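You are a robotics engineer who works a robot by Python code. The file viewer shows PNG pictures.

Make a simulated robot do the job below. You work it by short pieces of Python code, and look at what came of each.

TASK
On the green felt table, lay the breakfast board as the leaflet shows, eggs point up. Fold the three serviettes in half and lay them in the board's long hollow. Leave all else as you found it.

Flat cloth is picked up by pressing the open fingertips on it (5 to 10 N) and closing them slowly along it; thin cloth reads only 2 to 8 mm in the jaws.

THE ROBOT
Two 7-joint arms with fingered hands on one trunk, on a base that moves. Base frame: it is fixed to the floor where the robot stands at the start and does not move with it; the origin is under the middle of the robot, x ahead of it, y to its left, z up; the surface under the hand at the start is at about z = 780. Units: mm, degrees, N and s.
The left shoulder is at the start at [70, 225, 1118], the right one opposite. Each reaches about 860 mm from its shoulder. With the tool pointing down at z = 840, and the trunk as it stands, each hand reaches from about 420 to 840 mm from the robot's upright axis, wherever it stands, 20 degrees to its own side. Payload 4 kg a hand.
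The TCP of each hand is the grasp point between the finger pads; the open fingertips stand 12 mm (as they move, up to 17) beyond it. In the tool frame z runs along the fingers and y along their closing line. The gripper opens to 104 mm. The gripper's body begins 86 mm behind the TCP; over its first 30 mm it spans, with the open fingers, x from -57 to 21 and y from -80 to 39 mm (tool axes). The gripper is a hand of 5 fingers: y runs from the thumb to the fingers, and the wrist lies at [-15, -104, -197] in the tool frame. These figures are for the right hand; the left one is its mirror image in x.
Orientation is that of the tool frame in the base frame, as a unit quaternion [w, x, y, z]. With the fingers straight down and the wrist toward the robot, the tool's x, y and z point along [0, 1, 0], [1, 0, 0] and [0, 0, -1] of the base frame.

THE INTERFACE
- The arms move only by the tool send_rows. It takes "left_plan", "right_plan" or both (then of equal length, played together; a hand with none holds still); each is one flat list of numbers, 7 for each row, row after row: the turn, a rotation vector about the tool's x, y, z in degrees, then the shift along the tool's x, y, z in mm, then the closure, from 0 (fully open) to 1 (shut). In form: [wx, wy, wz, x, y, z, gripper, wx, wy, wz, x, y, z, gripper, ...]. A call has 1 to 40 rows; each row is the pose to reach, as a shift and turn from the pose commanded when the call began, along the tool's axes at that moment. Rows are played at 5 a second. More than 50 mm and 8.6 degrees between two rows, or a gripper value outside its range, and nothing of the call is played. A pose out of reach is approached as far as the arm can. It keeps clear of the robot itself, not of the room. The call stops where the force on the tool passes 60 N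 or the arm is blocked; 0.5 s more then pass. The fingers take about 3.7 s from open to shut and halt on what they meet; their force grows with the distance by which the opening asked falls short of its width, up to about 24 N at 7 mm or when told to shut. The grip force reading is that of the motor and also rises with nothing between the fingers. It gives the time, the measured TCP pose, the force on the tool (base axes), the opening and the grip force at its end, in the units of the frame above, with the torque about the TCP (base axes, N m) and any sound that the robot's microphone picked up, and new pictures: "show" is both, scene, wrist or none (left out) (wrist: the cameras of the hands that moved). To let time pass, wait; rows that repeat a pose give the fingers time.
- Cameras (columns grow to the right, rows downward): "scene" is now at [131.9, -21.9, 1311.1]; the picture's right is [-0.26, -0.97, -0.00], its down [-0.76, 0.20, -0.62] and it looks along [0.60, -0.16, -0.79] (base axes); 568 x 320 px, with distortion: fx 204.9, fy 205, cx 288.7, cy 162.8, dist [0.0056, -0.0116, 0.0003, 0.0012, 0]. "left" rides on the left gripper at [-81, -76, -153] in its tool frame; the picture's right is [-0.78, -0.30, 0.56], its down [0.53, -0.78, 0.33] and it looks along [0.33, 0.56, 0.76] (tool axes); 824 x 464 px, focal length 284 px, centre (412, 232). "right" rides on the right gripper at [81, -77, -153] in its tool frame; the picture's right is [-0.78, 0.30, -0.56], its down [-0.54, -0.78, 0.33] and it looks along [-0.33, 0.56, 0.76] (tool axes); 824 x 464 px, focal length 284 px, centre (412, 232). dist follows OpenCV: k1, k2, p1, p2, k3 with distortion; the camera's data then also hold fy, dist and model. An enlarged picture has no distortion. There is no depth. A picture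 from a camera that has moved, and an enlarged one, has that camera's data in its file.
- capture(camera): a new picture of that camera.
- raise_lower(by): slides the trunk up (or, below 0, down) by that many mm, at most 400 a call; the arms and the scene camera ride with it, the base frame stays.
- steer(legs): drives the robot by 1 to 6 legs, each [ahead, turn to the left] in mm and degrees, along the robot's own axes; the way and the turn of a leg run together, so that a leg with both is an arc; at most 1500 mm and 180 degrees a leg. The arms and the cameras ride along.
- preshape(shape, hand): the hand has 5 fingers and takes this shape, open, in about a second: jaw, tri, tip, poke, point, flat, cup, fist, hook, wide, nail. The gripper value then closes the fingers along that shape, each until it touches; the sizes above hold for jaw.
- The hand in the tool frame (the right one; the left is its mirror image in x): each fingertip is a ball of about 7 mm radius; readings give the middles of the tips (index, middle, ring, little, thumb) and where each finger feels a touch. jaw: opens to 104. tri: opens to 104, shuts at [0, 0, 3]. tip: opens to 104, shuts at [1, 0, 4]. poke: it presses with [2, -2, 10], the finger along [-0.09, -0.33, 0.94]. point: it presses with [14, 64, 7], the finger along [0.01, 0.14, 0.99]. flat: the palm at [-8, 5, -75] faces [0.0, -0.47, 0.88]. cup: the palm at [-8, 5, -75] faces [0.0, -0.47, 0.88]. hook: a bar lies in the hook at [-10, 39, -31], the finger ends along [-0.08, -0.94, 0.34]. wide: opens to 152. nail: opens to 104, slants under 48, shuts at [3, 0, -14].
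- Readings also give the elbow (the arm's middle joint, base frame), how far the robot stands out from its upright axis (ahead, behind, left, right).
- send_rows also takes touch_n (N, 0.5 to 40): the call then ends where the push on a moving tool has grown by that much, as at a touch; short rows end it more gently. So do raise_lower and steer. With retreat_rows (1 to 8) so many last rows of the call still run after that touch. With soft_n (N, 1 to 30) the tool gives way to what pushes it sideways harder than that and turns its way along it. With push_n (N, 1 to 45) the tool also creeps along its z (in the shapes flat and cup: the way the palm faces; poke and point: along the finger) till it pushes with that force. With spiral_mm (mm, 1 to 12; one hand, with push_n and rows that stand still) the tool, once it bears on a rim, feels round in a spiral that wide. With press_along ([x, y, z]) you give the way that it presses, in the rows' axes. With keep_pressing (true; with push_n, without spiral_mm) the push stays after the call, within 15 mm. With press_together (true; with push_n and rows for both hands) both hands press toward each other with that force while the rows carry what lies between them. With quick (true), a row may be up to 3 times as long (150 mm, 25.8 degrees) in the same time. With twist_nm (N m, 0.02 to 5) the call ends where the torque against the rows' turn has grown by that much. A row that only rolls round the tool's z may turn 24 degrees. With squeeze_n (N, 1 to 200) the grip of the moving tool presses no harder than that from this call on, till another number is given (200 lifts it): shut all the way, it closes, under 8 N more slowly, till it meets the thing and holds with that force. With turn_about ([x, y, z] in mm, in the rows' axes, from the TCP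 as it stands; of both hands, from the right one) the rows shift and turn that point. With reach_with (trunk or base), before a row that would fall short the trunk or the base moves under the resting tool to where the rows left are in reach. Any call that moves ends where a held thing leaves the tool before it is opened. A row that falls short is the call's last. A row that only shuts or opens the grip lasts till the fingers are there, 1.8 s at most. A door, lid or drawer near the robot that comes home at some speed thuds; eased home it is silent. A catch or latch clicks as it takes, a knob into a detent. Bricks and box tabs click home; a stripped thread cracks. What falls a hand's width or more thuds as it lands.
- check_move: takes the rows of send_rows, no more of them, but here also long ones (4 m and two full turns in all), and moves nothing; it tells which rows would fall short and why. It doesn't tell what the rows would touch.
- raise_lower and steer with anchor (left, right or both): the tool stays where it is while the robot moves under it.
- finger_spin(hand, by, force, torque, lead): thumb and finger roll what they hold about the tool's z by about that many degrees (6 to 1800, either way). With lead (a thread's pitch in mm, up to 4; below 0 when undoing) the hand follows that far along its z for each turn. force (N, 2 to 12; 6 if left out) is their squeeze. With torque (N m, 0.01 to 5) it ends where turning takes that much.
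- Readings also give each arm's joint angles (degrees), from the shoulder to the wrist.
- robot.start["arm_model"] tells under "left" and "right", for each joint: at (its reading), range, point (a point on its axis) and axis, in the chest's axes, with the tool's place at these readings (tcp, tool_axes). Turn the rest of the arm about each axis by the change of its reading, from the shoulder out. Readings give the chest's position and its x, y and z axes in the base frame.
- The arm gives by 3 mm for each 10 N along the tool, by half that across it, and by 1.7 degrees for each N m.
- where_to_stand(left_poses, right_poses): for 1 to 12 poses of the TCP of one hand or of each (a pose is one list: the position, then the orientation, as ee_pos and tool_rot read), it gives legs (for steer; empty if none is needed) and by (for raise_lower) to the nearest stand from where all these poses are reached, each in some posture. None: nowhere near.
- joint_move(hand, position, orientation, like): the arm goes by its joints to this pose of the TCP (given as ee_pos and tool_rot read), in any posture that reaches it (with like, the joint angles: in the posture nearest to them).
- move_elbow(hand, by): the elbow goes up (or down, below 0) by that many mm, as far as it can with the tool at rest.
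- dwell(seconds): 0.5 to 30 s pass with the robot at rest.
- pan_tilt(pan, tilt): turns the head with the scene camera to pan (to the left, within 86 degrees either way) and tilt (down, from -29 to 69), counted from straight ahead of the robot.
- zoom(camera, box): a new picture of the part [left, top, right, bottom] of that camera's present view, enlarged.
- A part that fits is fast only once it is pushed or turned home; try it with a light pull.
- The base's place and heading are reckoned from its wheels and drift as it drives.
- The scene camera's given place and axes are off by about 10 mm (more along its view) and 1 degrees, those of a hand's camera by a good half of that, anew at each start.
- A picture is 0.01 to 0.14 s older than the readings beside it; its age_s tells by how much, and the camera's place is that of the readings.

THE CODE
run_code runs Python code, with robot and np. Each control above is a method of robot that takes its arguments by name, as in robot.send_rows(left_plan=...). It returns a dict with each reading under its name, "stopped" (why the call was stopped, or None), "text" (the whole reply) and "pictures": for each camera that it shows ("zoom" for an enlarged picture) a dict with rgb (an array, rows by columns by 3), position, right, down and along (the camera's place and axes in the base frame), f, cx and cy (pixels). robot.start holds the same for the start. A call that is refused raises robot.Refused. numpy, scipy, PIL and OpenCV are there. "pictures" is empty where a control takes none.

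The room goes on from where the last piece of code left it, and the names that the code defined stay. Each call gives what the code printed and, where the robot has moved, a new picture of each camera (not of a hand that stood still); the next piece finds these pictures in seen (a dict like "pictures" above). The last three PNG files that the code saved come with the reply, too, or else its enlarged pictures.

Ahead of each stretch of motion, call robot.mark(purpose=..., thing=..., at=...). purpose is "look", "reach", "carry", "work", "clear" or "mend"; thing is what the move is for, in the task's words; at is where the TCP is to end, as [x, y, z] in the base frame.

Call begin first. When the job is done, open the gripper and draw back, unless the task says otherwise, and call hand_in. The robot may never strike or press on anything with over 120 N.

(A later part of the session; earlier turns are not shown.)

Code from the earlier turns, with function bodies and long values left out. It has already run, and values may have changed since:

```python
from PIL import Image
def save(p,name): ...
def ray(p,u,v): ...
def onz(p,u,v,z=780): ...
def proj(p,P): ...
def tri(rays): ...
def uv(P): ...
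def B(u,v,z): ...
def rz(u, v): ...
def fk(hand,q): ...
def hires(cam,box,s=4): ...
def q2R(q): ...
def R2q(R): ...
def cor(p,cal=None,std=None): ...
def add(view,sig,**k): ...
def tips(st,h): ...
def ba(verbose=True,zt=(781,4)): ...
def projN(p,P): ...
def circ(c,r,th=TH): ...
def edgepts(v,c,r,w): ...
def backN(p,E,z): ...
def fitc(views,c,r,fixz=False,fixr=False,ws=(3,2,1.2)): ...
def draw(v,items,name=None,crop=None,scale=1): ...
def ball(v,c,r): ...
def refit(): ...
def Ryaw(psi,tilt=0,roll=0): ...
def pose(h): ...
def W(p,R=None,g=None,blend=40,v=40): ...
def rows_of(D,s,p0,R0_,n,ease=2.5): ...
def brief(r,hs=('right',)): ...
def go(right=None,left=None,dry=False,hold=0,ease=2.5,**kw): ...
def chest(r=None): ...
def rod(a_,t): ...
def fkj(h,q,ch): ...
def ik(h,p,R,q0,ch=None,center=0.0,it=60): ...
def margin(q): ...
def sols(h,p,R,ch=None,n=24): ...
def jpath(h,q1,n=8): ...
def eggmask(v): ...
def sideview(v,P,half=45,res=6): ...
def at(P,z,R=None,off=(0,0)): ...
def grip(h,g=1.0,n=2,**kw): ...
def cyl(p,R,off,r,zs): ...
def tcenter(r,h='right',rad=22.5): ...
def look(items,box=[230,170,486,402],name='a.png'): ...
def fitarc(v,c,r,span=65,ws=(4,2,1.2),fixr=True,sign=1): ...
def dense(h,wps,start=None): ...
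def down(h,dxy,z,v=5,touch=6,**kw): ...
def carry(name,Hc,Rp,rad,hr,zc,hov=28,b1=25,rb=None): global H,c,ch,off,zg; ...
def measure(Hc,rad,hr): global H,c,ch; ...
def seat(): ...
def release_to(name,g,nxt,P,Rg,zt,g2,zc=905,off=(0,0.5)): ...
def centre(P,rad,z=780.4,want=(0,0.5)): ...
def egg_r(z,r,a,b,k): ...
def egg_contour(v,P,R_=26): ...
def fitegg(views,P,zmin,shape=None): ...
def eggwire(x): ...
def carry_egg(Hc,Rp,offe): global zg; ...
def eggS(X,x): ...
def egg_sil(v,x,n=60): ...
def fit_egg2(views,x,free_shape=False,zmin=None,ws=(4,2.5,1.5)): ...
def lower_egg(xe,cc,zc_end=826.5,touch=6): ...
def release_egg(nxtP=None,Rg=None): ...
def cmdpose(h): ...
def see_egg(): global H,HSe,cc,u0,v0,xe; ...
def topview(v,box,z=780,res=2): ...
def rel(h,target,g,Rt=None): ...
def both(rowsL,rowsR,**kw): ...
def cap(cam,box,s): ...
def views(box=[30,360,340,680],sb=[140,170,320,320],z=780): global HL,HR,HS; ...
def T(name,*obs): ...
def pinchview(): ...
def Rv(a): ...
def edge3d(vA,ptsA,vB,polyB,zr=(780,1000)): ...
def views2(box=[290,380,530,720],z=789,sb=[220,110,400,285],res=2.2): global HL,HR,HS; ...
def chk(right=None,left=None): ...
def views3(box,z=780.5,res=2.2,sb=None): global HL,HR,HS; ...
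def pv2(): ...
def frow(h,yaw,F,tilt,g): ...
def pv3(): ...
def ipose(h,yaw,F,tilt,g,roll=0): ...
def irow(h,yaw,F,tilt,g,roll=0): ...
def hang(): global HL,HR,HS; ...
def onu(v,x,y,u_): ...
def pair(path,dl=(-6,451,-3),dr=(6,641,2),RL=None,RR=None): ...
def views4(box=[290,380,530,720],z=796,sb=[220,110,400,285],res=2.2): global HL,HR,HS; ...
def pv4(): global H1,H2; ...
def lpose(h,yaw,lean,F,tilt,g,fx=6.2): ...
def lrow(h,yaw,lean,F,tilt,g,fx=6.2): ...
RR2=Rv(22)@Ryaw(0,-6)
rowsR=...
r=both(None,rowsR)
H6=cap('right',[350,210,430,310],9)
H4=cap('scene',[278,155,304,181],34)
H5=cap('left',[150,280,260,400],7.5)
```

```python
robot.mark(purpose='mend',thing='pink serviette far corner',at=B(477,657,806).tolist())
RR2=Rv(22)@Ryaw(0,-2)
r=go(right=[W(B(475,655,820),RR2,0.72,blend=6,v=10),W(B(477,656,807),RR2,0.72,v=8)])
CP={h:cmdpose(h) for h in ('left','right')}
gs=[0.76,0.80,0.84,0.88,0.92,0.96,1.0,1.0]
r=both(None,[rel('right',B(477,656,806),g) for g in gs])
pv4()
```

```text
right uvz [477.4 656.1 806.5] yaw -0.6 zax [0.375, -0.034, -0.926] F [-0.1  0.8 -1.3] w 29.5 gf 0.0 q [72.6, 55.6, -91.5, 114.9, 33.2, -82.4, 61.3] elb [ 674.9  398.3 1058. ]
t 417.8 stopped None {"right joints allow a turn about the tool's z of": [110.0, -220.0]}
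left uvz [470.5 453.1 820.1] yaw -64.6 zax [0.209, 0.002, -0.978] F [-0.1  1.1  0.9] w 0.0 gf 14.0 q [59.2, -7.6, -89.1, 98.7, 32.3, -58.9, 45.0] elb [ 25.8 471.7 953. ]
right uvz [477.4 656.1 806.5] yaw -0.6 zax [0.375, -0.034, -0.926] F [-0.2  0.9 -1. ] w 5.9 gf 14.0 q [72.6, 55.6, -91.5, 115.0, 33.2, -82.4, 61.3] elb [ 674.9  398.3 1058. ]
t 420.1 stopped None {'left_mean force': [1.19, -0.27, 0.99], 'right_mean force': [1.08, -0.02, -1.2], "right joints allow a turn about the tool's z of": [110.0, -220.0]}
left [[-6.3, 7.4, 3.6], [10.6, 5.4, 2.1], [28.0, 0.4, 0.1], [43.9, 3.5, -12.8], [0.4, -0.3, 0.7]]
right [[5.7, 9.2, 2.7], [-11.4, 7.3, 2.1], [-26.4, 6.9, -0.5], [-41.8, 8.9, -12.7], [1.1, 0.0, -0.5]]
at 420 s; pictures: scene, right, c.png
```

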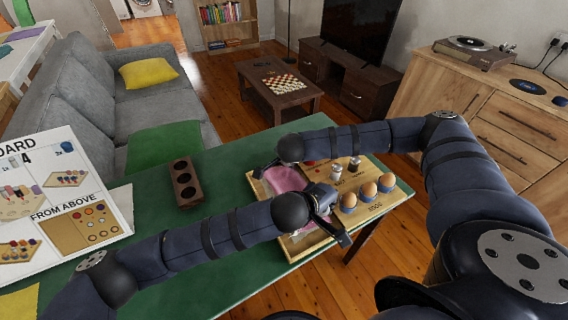

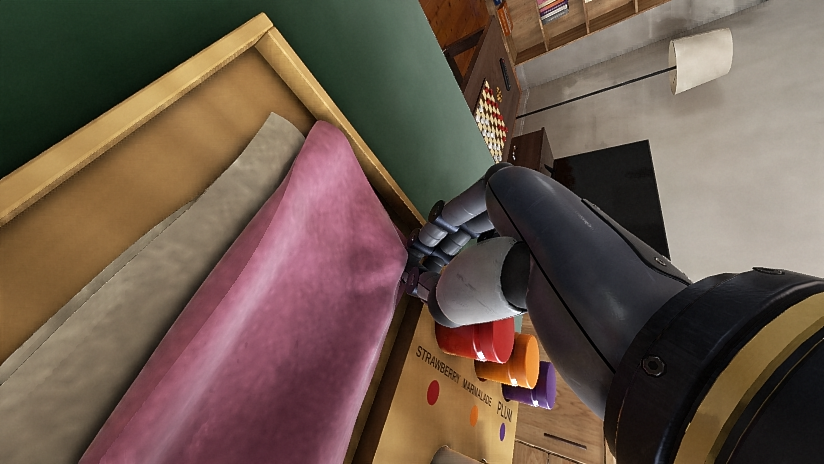

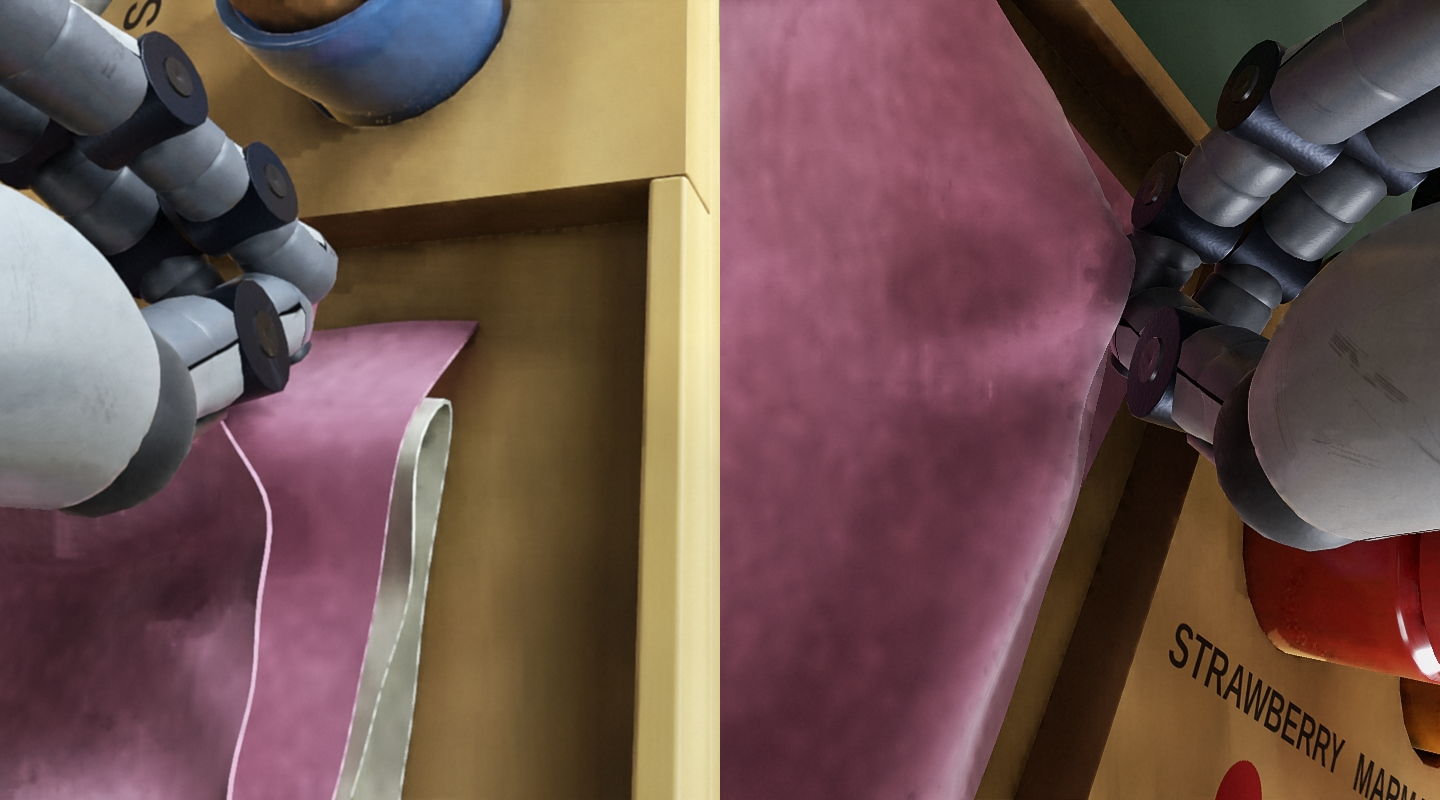

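```python
robot.mark(purpose='mend',thing='pink serviette far corner',at=B(452,668,856).tolist())
r=go(left=[W(B(464,460,832),blend=8,v=10),W(B(450,470,852),v=12)],right=[W(B(470,659,824),blend=8,v=10),W(B(453,668,856),v=12)])
print(r['left_fingertips'],r['right_fingertips'])
views4(); pv4()
```

```text
right uvz [476.7 656.7 807.2] yaw -0.6 zax [0.375, -0.034, -0.926] F [0.1 0.3 0.3] w 0.0 gf 0.0 q [72.7, 55.5, -91.5, 114.9, 33.3, -82.5, 61.3] elb [ 674.7  399.2 1058. ]
left uvz [469.9 453.8 820.9] yaw -64.6 zax [0.209, 0.002, -0.978] F [1.8 1.  1.1] w 0.0 gf 14.0 q [59.3, -7.4, -89.0, 98.8, 32.4, -58.9, 45.0] elb [ 25.5 472.7 954. ]
t 420.6 stopped stopped in row 1 (right hand): the held thing left the tool; the commanded pose is now the measured one {"left joints allow a turn about the tool's z of": [50.0, -30.0], "right joints allow a turn about the tool's z of": [110.0, -220.0], 'stopped in row 1 (right hand)': 'the held thing left the tool; the commanded pose is now the measured one'}
[[-6.3, 7.4, 3.6], [10.6, 5.4, 2.1], [28.0, 0.4, 0.1], [43.9, 3.5, -12.8], [0.4, -0.3, 0.7]] [[5.7, 6.4, 4.4], [-10.9, 5.5, 4.0], [-28.7, 1.0, 0.4], [-41.8, 3.4, -11.8], [-0.8, -5.5, 3.6]]
at 427 s; pictures: scene, right, a.png, b.png, c.png
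```

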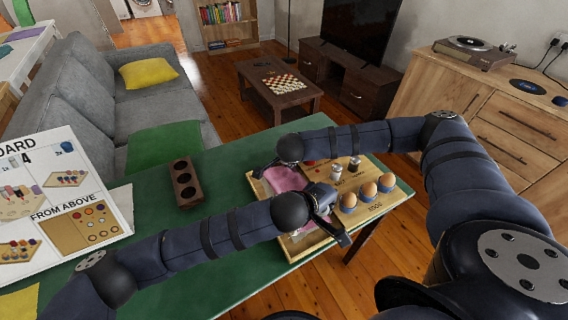

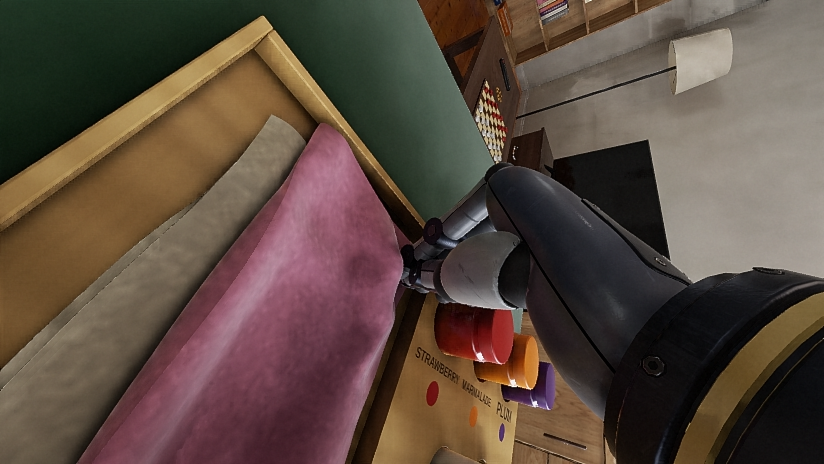

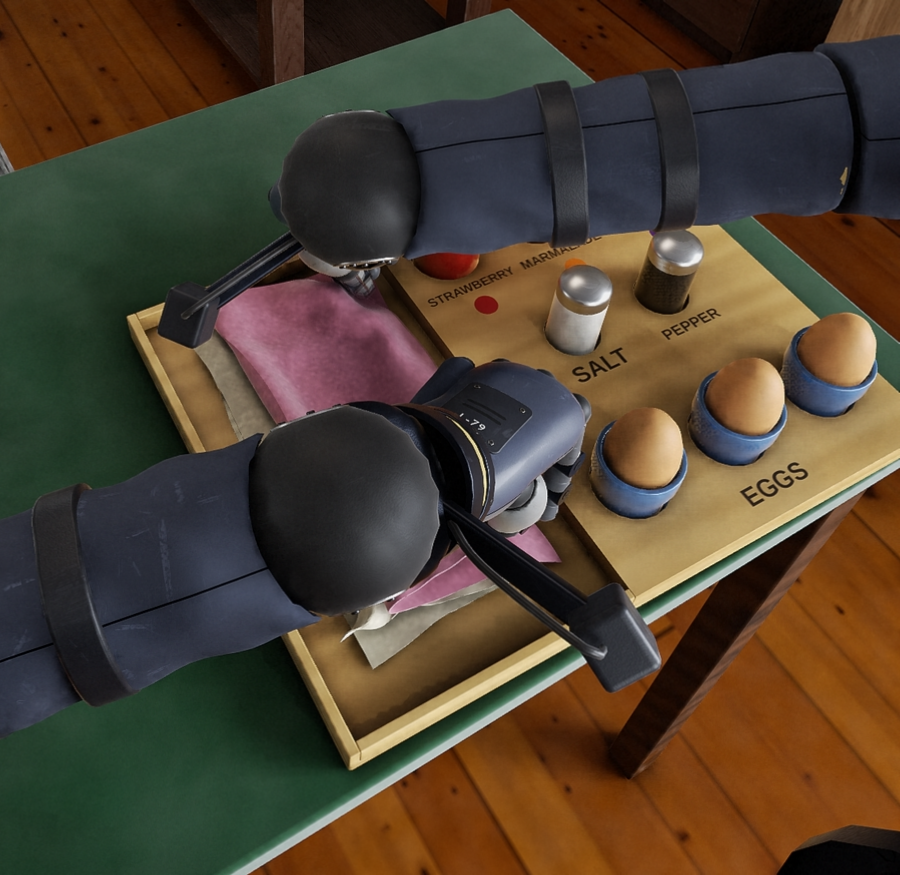

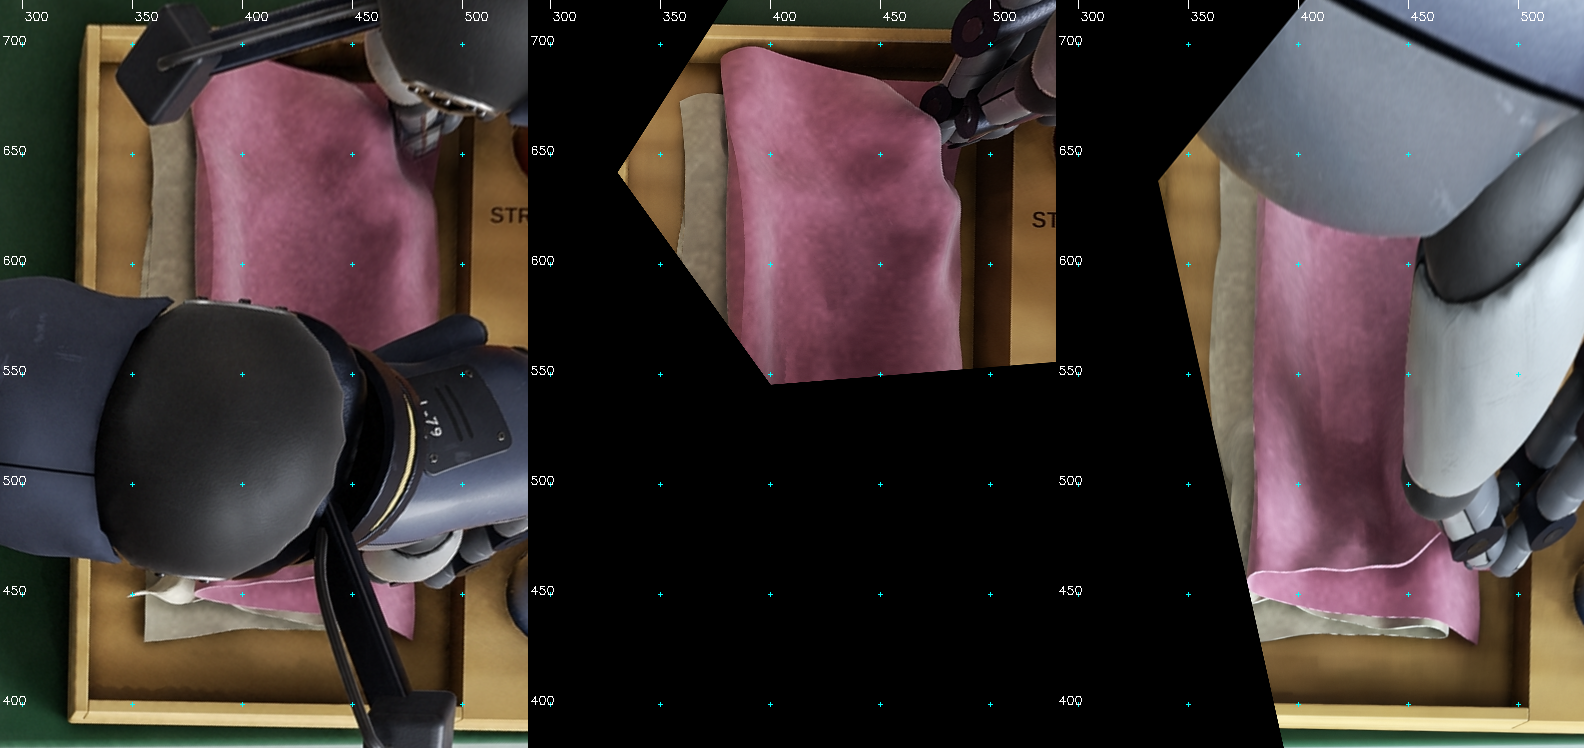

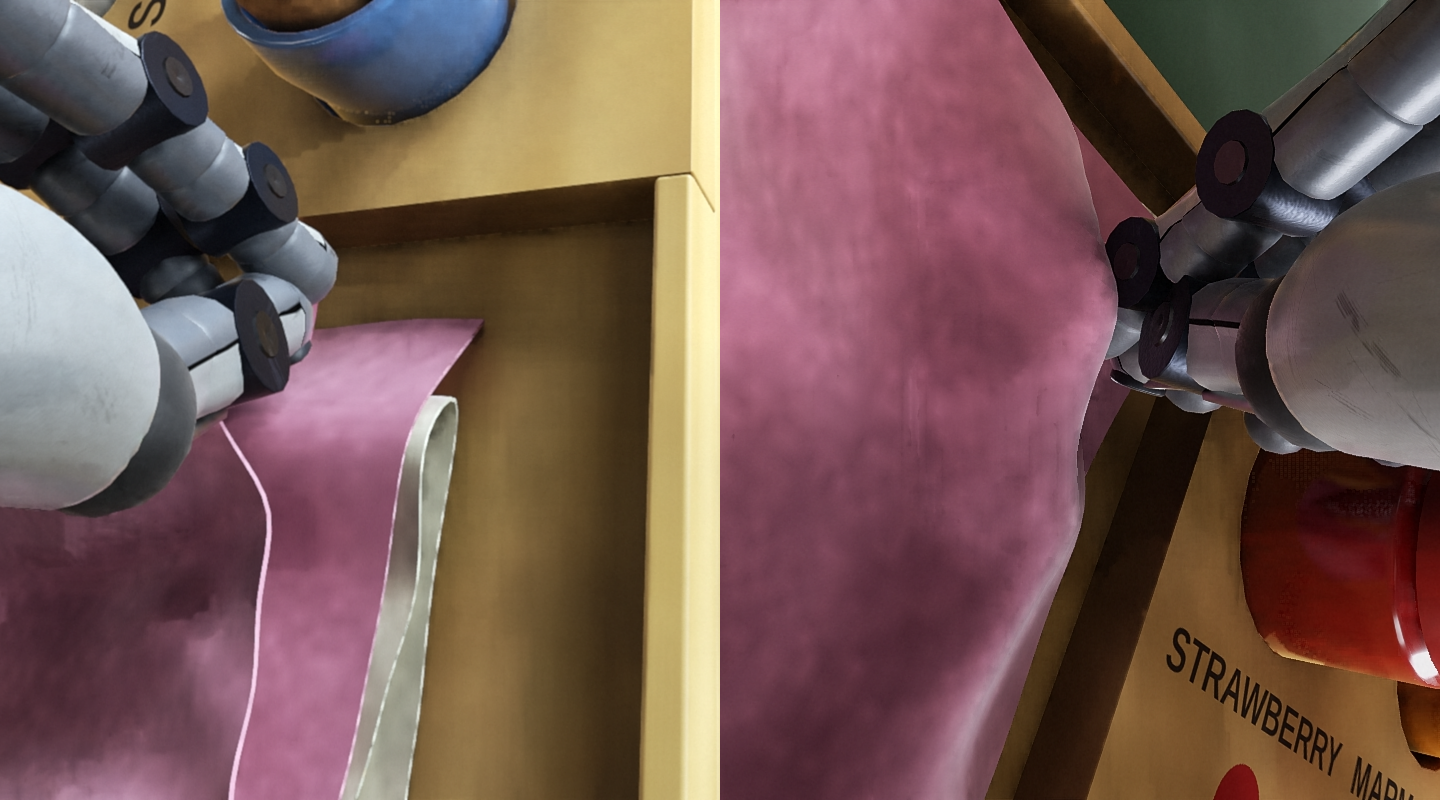

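```python
H6a=cap('right',[330,190,450,330],6)
RR3=Rv(12)@Ryaw(0,-1)
r=go(right=[W(B(479,657,822),g=0.9,blend=8,v=10),W(B(466,655,834),RR3,0.70,v=10)])
H6=cap('right',[330,200,450,340],6); H4=cap('scene',[272,152,304,184],26.25)
Image.fromarray(np.hstack([H6['rgb'],H4['rgb']])).save('a.png')
HS=cap('scene',[250,140,320,200],10); HR=cap('right',[250,120,500,420],3)
Image.fromarray(np.hstack([topview(v,[400,590,520,710],z=z,res=4) for z in (800,) for v in (HS,H6a,HR)])).save('b.png')
```

```text
right uvz [467.2 657.  834.1] yaw -0.4 zax [0.211, -0.017, -0.977] F [ 0.6  1.9 -2. ] w 31.1 gf 0.1 q [73.2, 60.4, -86.5, 117.5, 39.9, -76.0, 61.5] elb [ 691.5  378.9 1068. ]
t 432.8 stopped None {"right joints allow a turn about the tool's z of": [110.0, -220.0]}
at 433 s; pictures: scene, right, a.png, b.png
```

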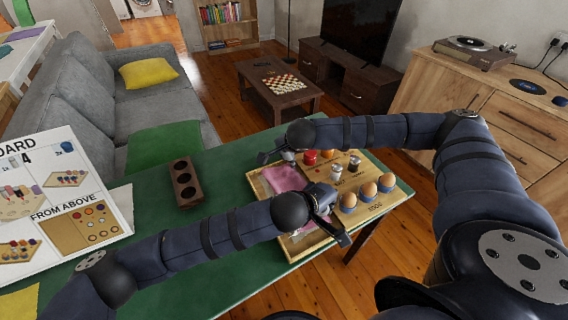

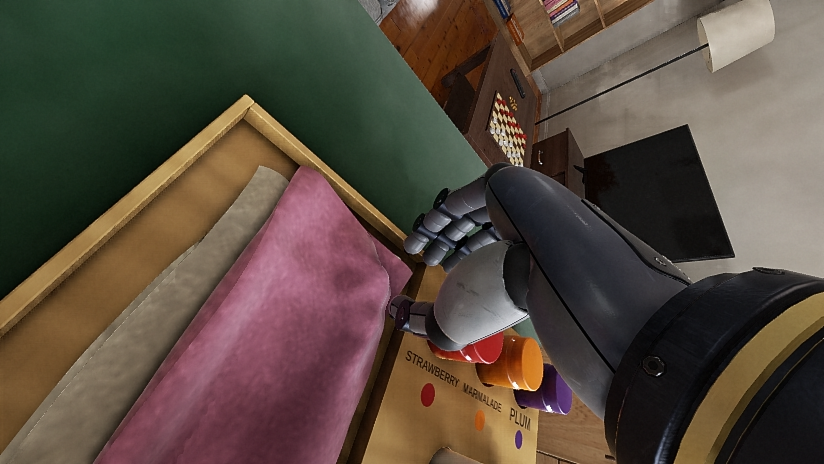

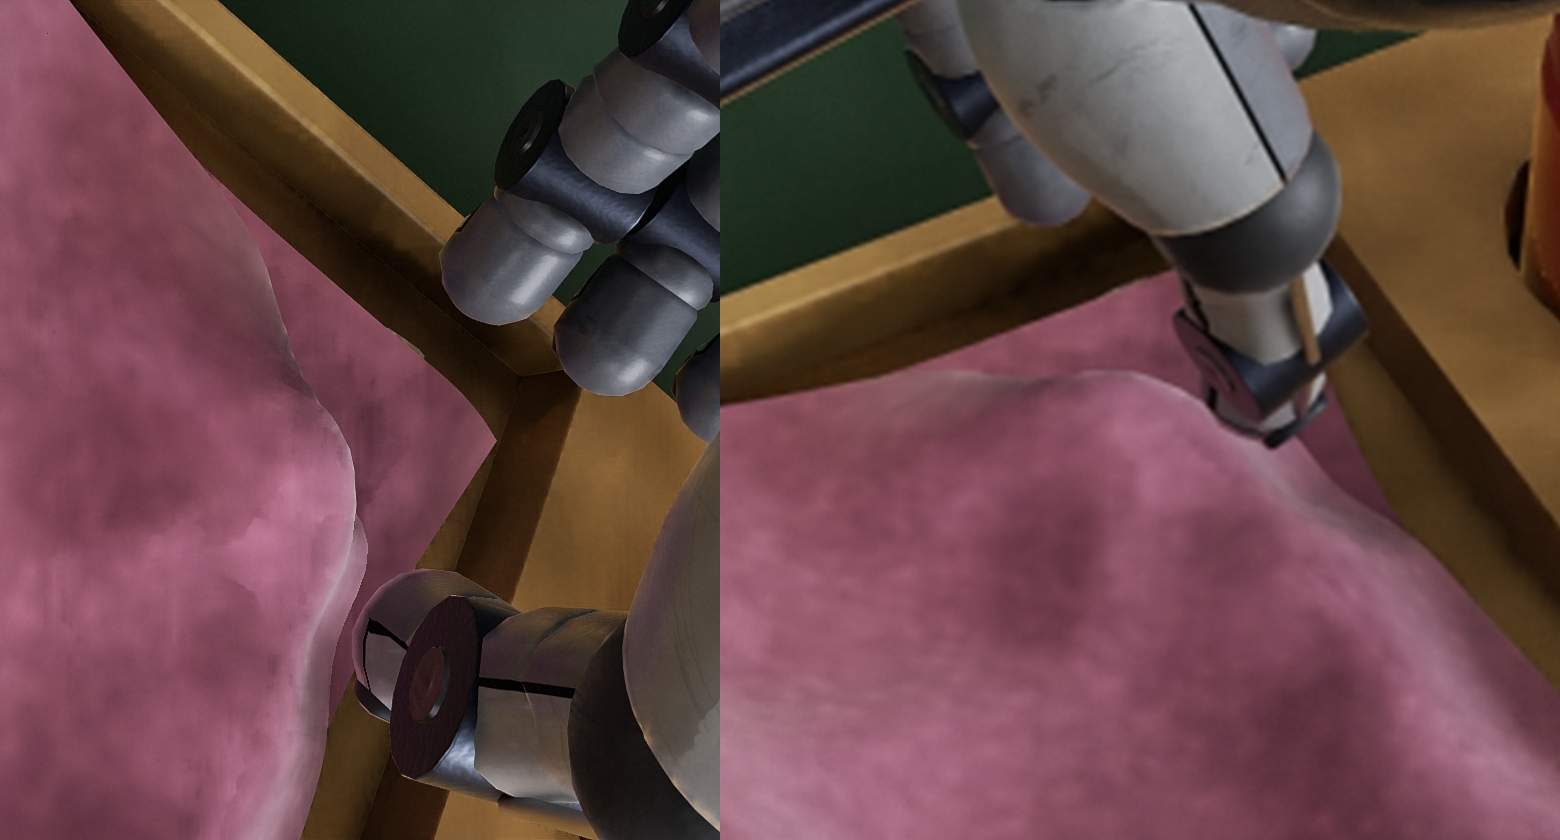

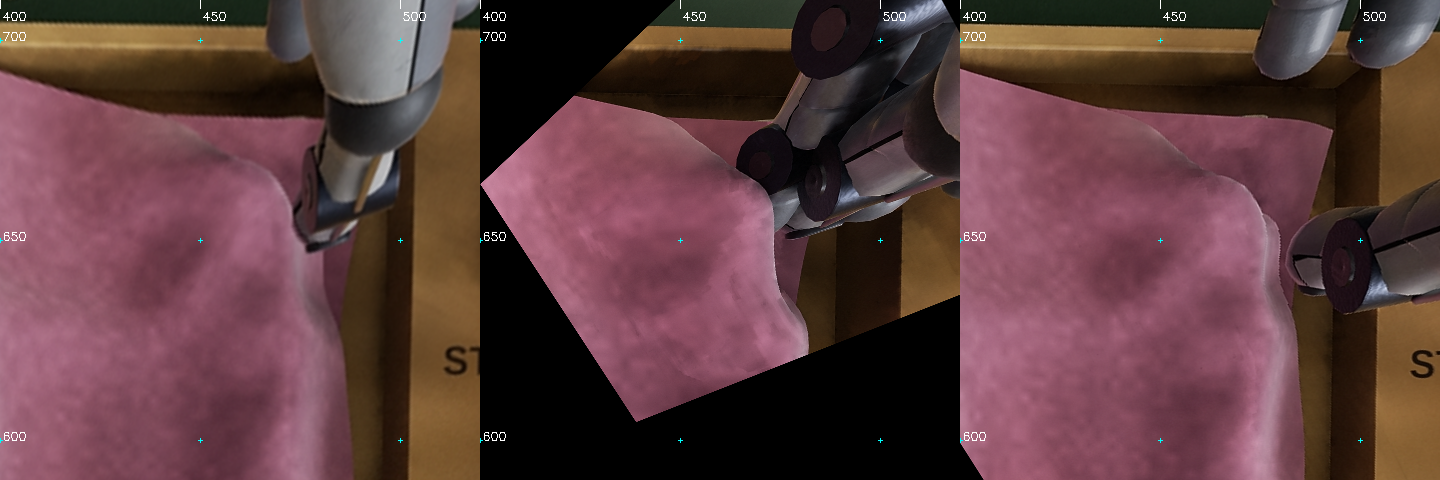

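```python
RR3=Rv(6)@Ryaw(0,-1)
r=go(right=[W(B(461,654,822),RR3,0.68,blend=6,v=10),W(B(460,654,807),RR3,0.68,v=8)])
CP={h:cmdpose(h) for h in ('left','right')}
gs=[0.72,0.76,0.80,0.84,0.88,0.92,0.96,1.0,1.0]
r=both(None,[rel('right',B(460,654-0.5*min(i,6),805.5),g) for i,g in enumerate(gs)])
pv4()
```

```text
right uvz [459.8 653.5 807.8] yaw -0.2 zax [0.104, -0.015, -0.994] F [ 0.2  1.7 -2.1] w 33.9 gf 0.0 q [68.9, 62.2, -86.0, 116.7, 39.0, -68.0, 64.2] elb [ 697.1  365.9 1059. ]
t 434.3 stopped None {"right joints allow a turn about the tool's z of": [120.0, -210.0]}
left uvz [469.8 453.6 820.9] yaw -64.6 zax [0.209, 0.002, -0.978] F [1.6 0.9 1.1] w 0.0 gf 13.7 q [59.3, -7.4, -89.0, 98.8, 32.5, -58.9, 44.9] elb [ 25.5 472.7 954. ]
right uvz [460.  651.3 805.1] yaw -0.2 zax [0.104, -0.015, -0.994] F [-1.1  1.5 -0.4] w 8.2 gf 14.3 q [68.5, 62.3, -86.1, 116.9, 38.5, -67.9, 64.6] elb [ 698.3  365.2 1058. ]
t 436.7 stopped None {'left_mean force': [0.47, -2.01, 1.06], 'right_mean force': [1.87, 0.66, -0.29], "right joints allow a turn about the tool's z of": [120.0, -210.0]}
left [[-6.3, 7.4, 3.6], [10.6, 5.4, 2.1], [28.0, 0.4, 0.1], [43.9, 3.5, -12.8], [0.4, -0.3, 0.7]]
right [[5.7, 9.8, 2.5], [-10.7, 7.8, 2.2], [-27.7, 5.9, -0.4], [-42.1, 8.7, -12.0], [1.8, -2.0, 0.4]]
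at 437 s; pictures: scene, right, c.png
```

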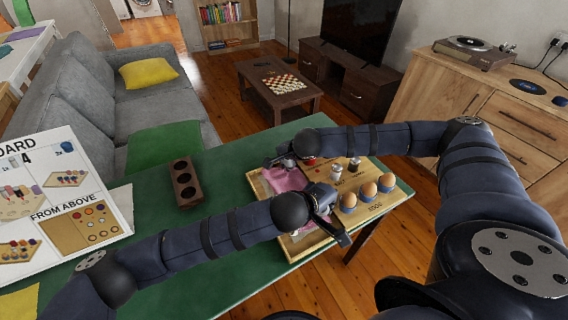

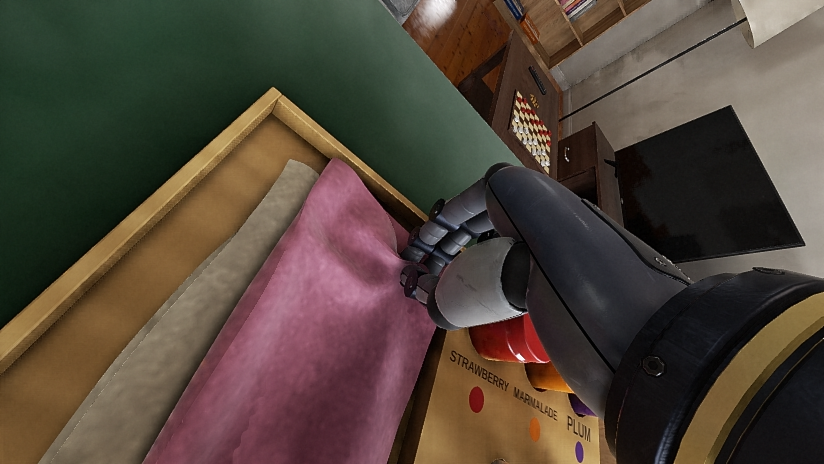

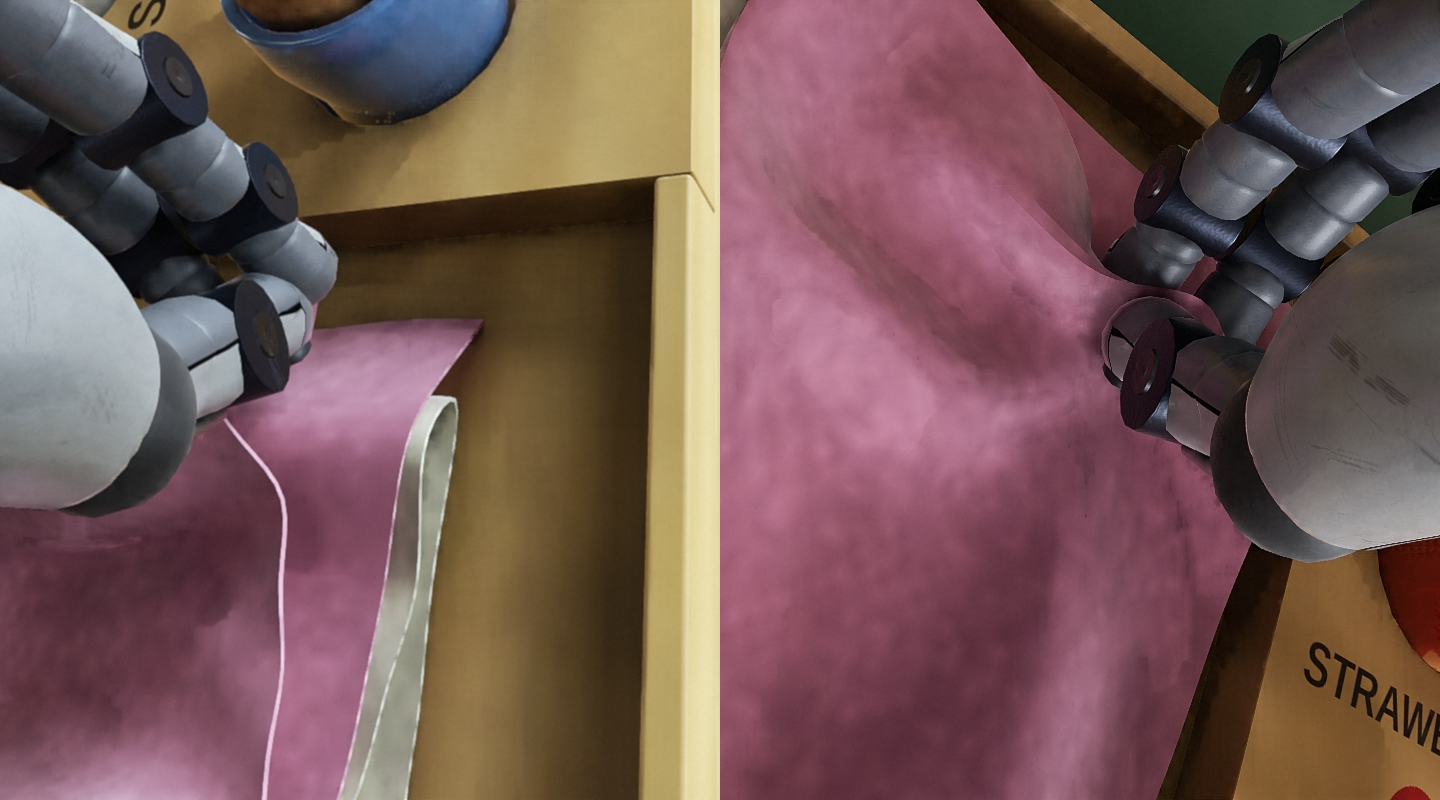

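```python
r=go(left=[W(B(463,460,832),blend=8,v=10),W(B(445,470,856),v=12)],right=[W(B(457,654,824),blend=8,v=10),W(B(440,666,862),Rv(12)@Ryaw(0),v=12)])
print(r['left_fingertips'],r['right_fingertips'])
views4(); pv4()
```

```text
right uvz [439.9 666.1 861.3] yaw 0.1 zax [0.203, -0.0, -0.979] F [ 1.1 -0.4 -0.9] w 6.6 gf 13.6 q [76.7, 56.5, -85.6, 117.5, 42.4, -79.9, 62.3] elb [ 678.8  399.3 1075. ]
left uvz [445.5 470.4 855.8] yaw -64.6 zax [0.209, 0.002, -0.978] F [ 1.4 -1.2 -2.2] w 0.0 gf 14.2 q [66.6, -3.4, -87.9, 103.4, 39.0, -59.0, 46.5] elb [  2.1 494.4 989. ]
t 438.6 stopped None {"left joints allow a turn about the tool's z of": [60.0, -50.0], "right joints allow a turn about the tool's z of": [110.0, -220.0]}
[[-6.3, 7.4, 3.6], [10.6, 5.4, 2.1], [28.0, 0.4, 0.1], [43.9, 3.5, -12.8], [0.4, -0.3, 0.7]] [[6.7, 9.6, 4.2], [-10.5, 7.2, 2.3], [-27.9, 4.7, 0.2], [-42.4, 6.8, -12.0], [1.8, -2.0, 0.4]]
at 439 s; pictures: scene, right, left, a.png, b.png, c.png
```

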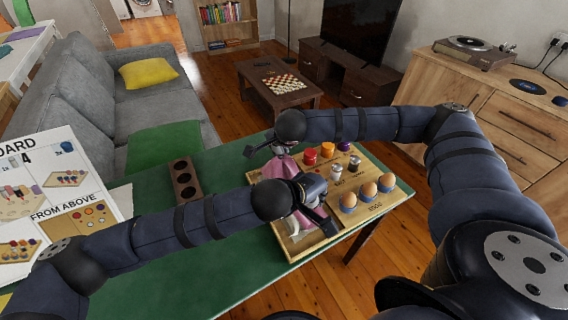

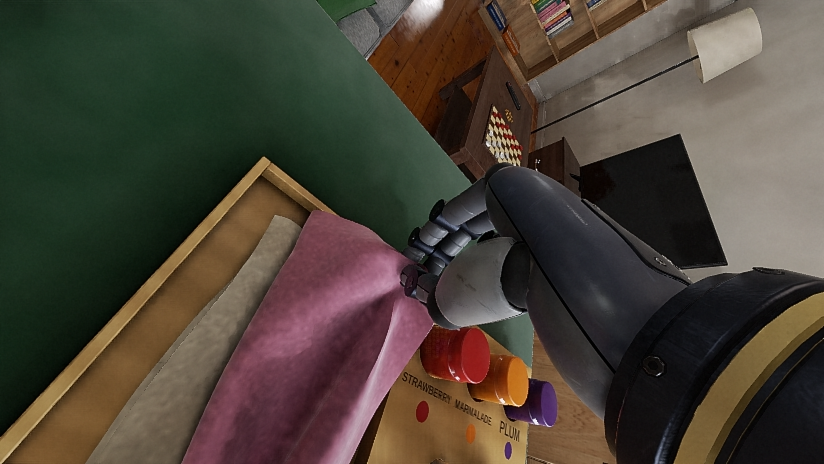

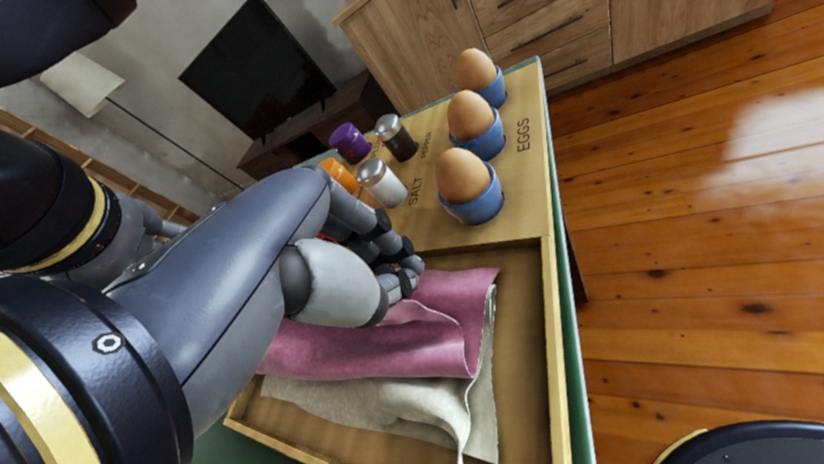

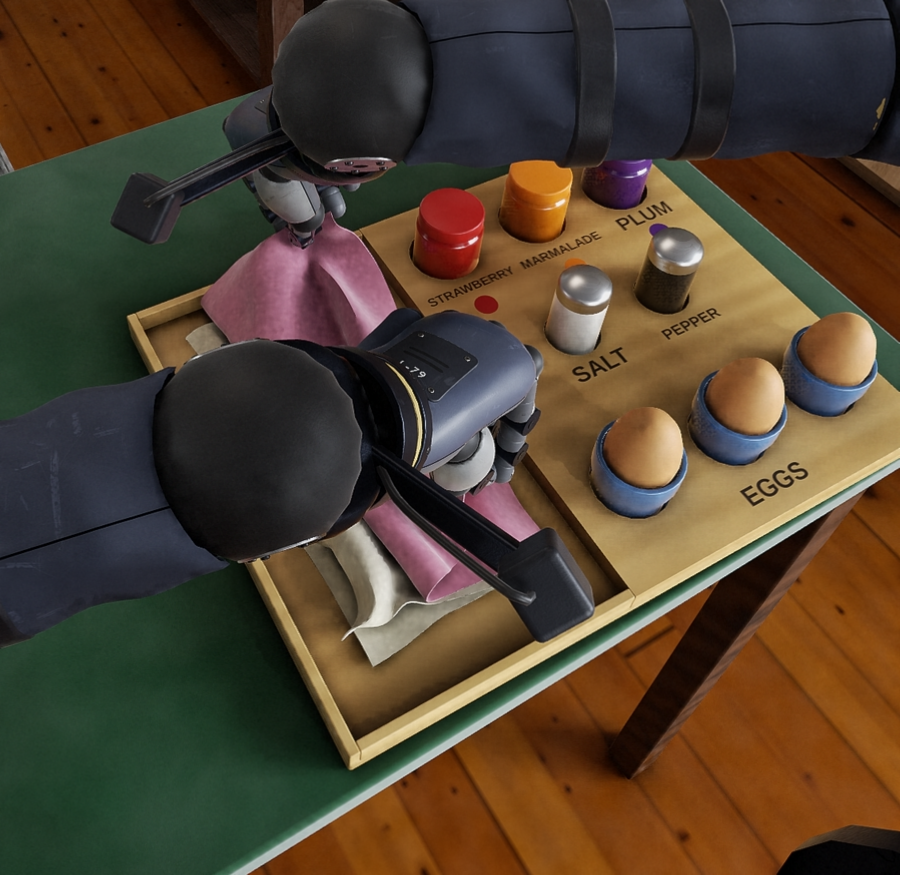

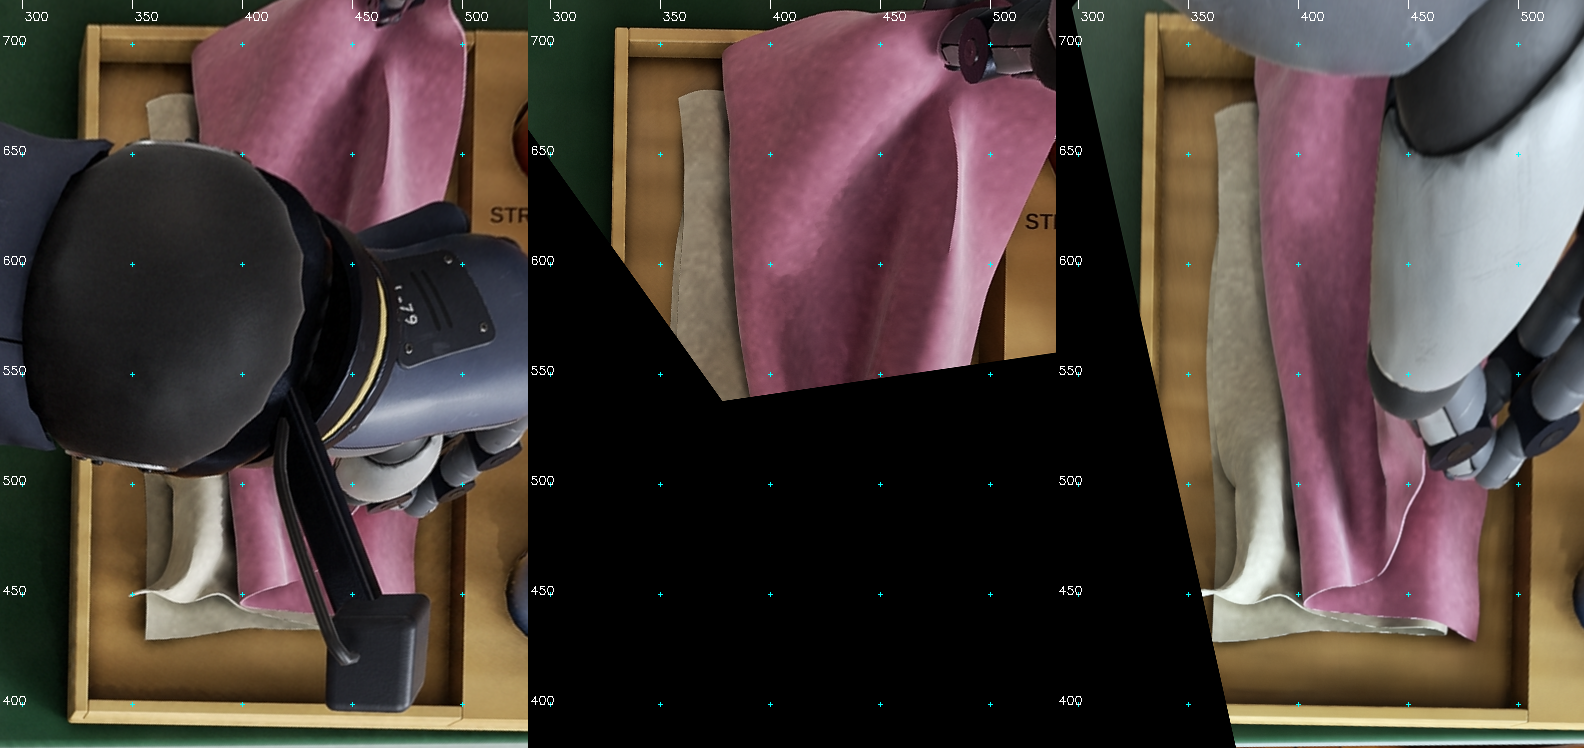

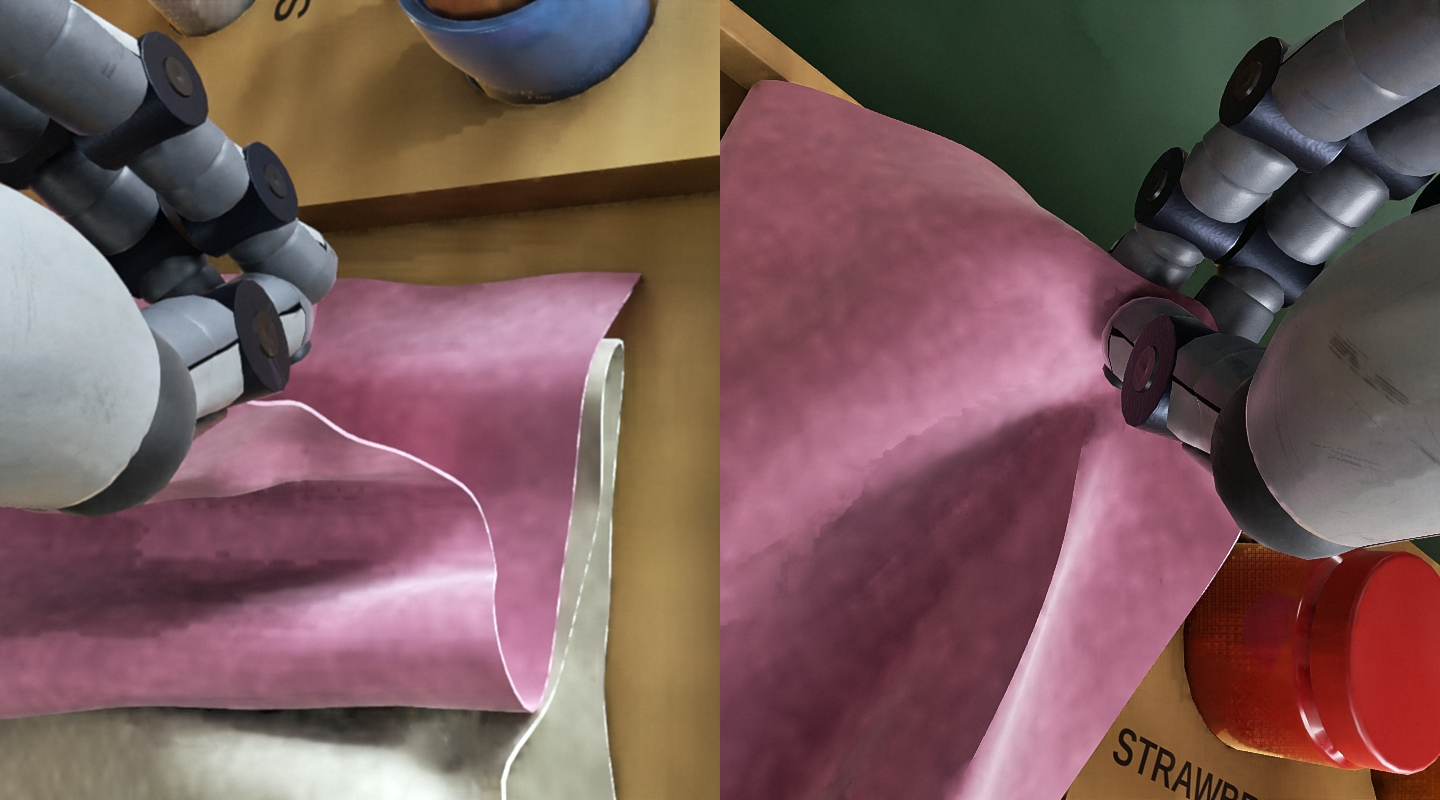

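```python
robot.mark(purpose='mend',thing='pink serviette',at=B(452,674,846).tolist())
RLq=Rv(12)@Ryaw(-65); RR4=Rv(20)@Ryaw(0,4)
Lw=[W(B(400,460,885),blend=15,v=14),W(B(366,455,890),blend=6,v=12),W(B(410,466,872),blend=20,v=12),W(B(448,477,846),v=10)]
Rw=[W(B(398,656,878),blend=15,v=14),W(B(366,651,878),blend=6,v=12),W(B(412,663,868),blend=20,v=12),W(B(450,674,848),RR4,v=10)]
r=go(left=Lw,right=Rw)
views4(); pv4()
```

```text
right uvz [449.6 674.  847.2] yaw 1.3 zax [0.341, 0.072, -0.937] F [-1.2  0.4 -0.6] w 6.6 gf 13.7 q [75.4, 54.0, -89.4, 117.4, 32.0, -83.4, 63.0] elb [ 669.2  408.1 1067. ]
left uvz [447.7 477.7 845.8] yaw -64.6 zax [0.207, 0.001, -0.978] F [1.3 0.5 1.1] w 0.0 gf 14.1 q [65.4, -3.4, -88.1, 101.4, 38.7, -57.5, 44.8] elb [  1.9 491.2 984. ]
t 443.0 stopped None {"left joints allow a turn about the tool's z of": [40.0, -50.0], "right joints allow a turn about the tool's z of": [110.0, -220.0]}
at 443 s; pictures: scene, right, left, a.png, b.png, c.png
```

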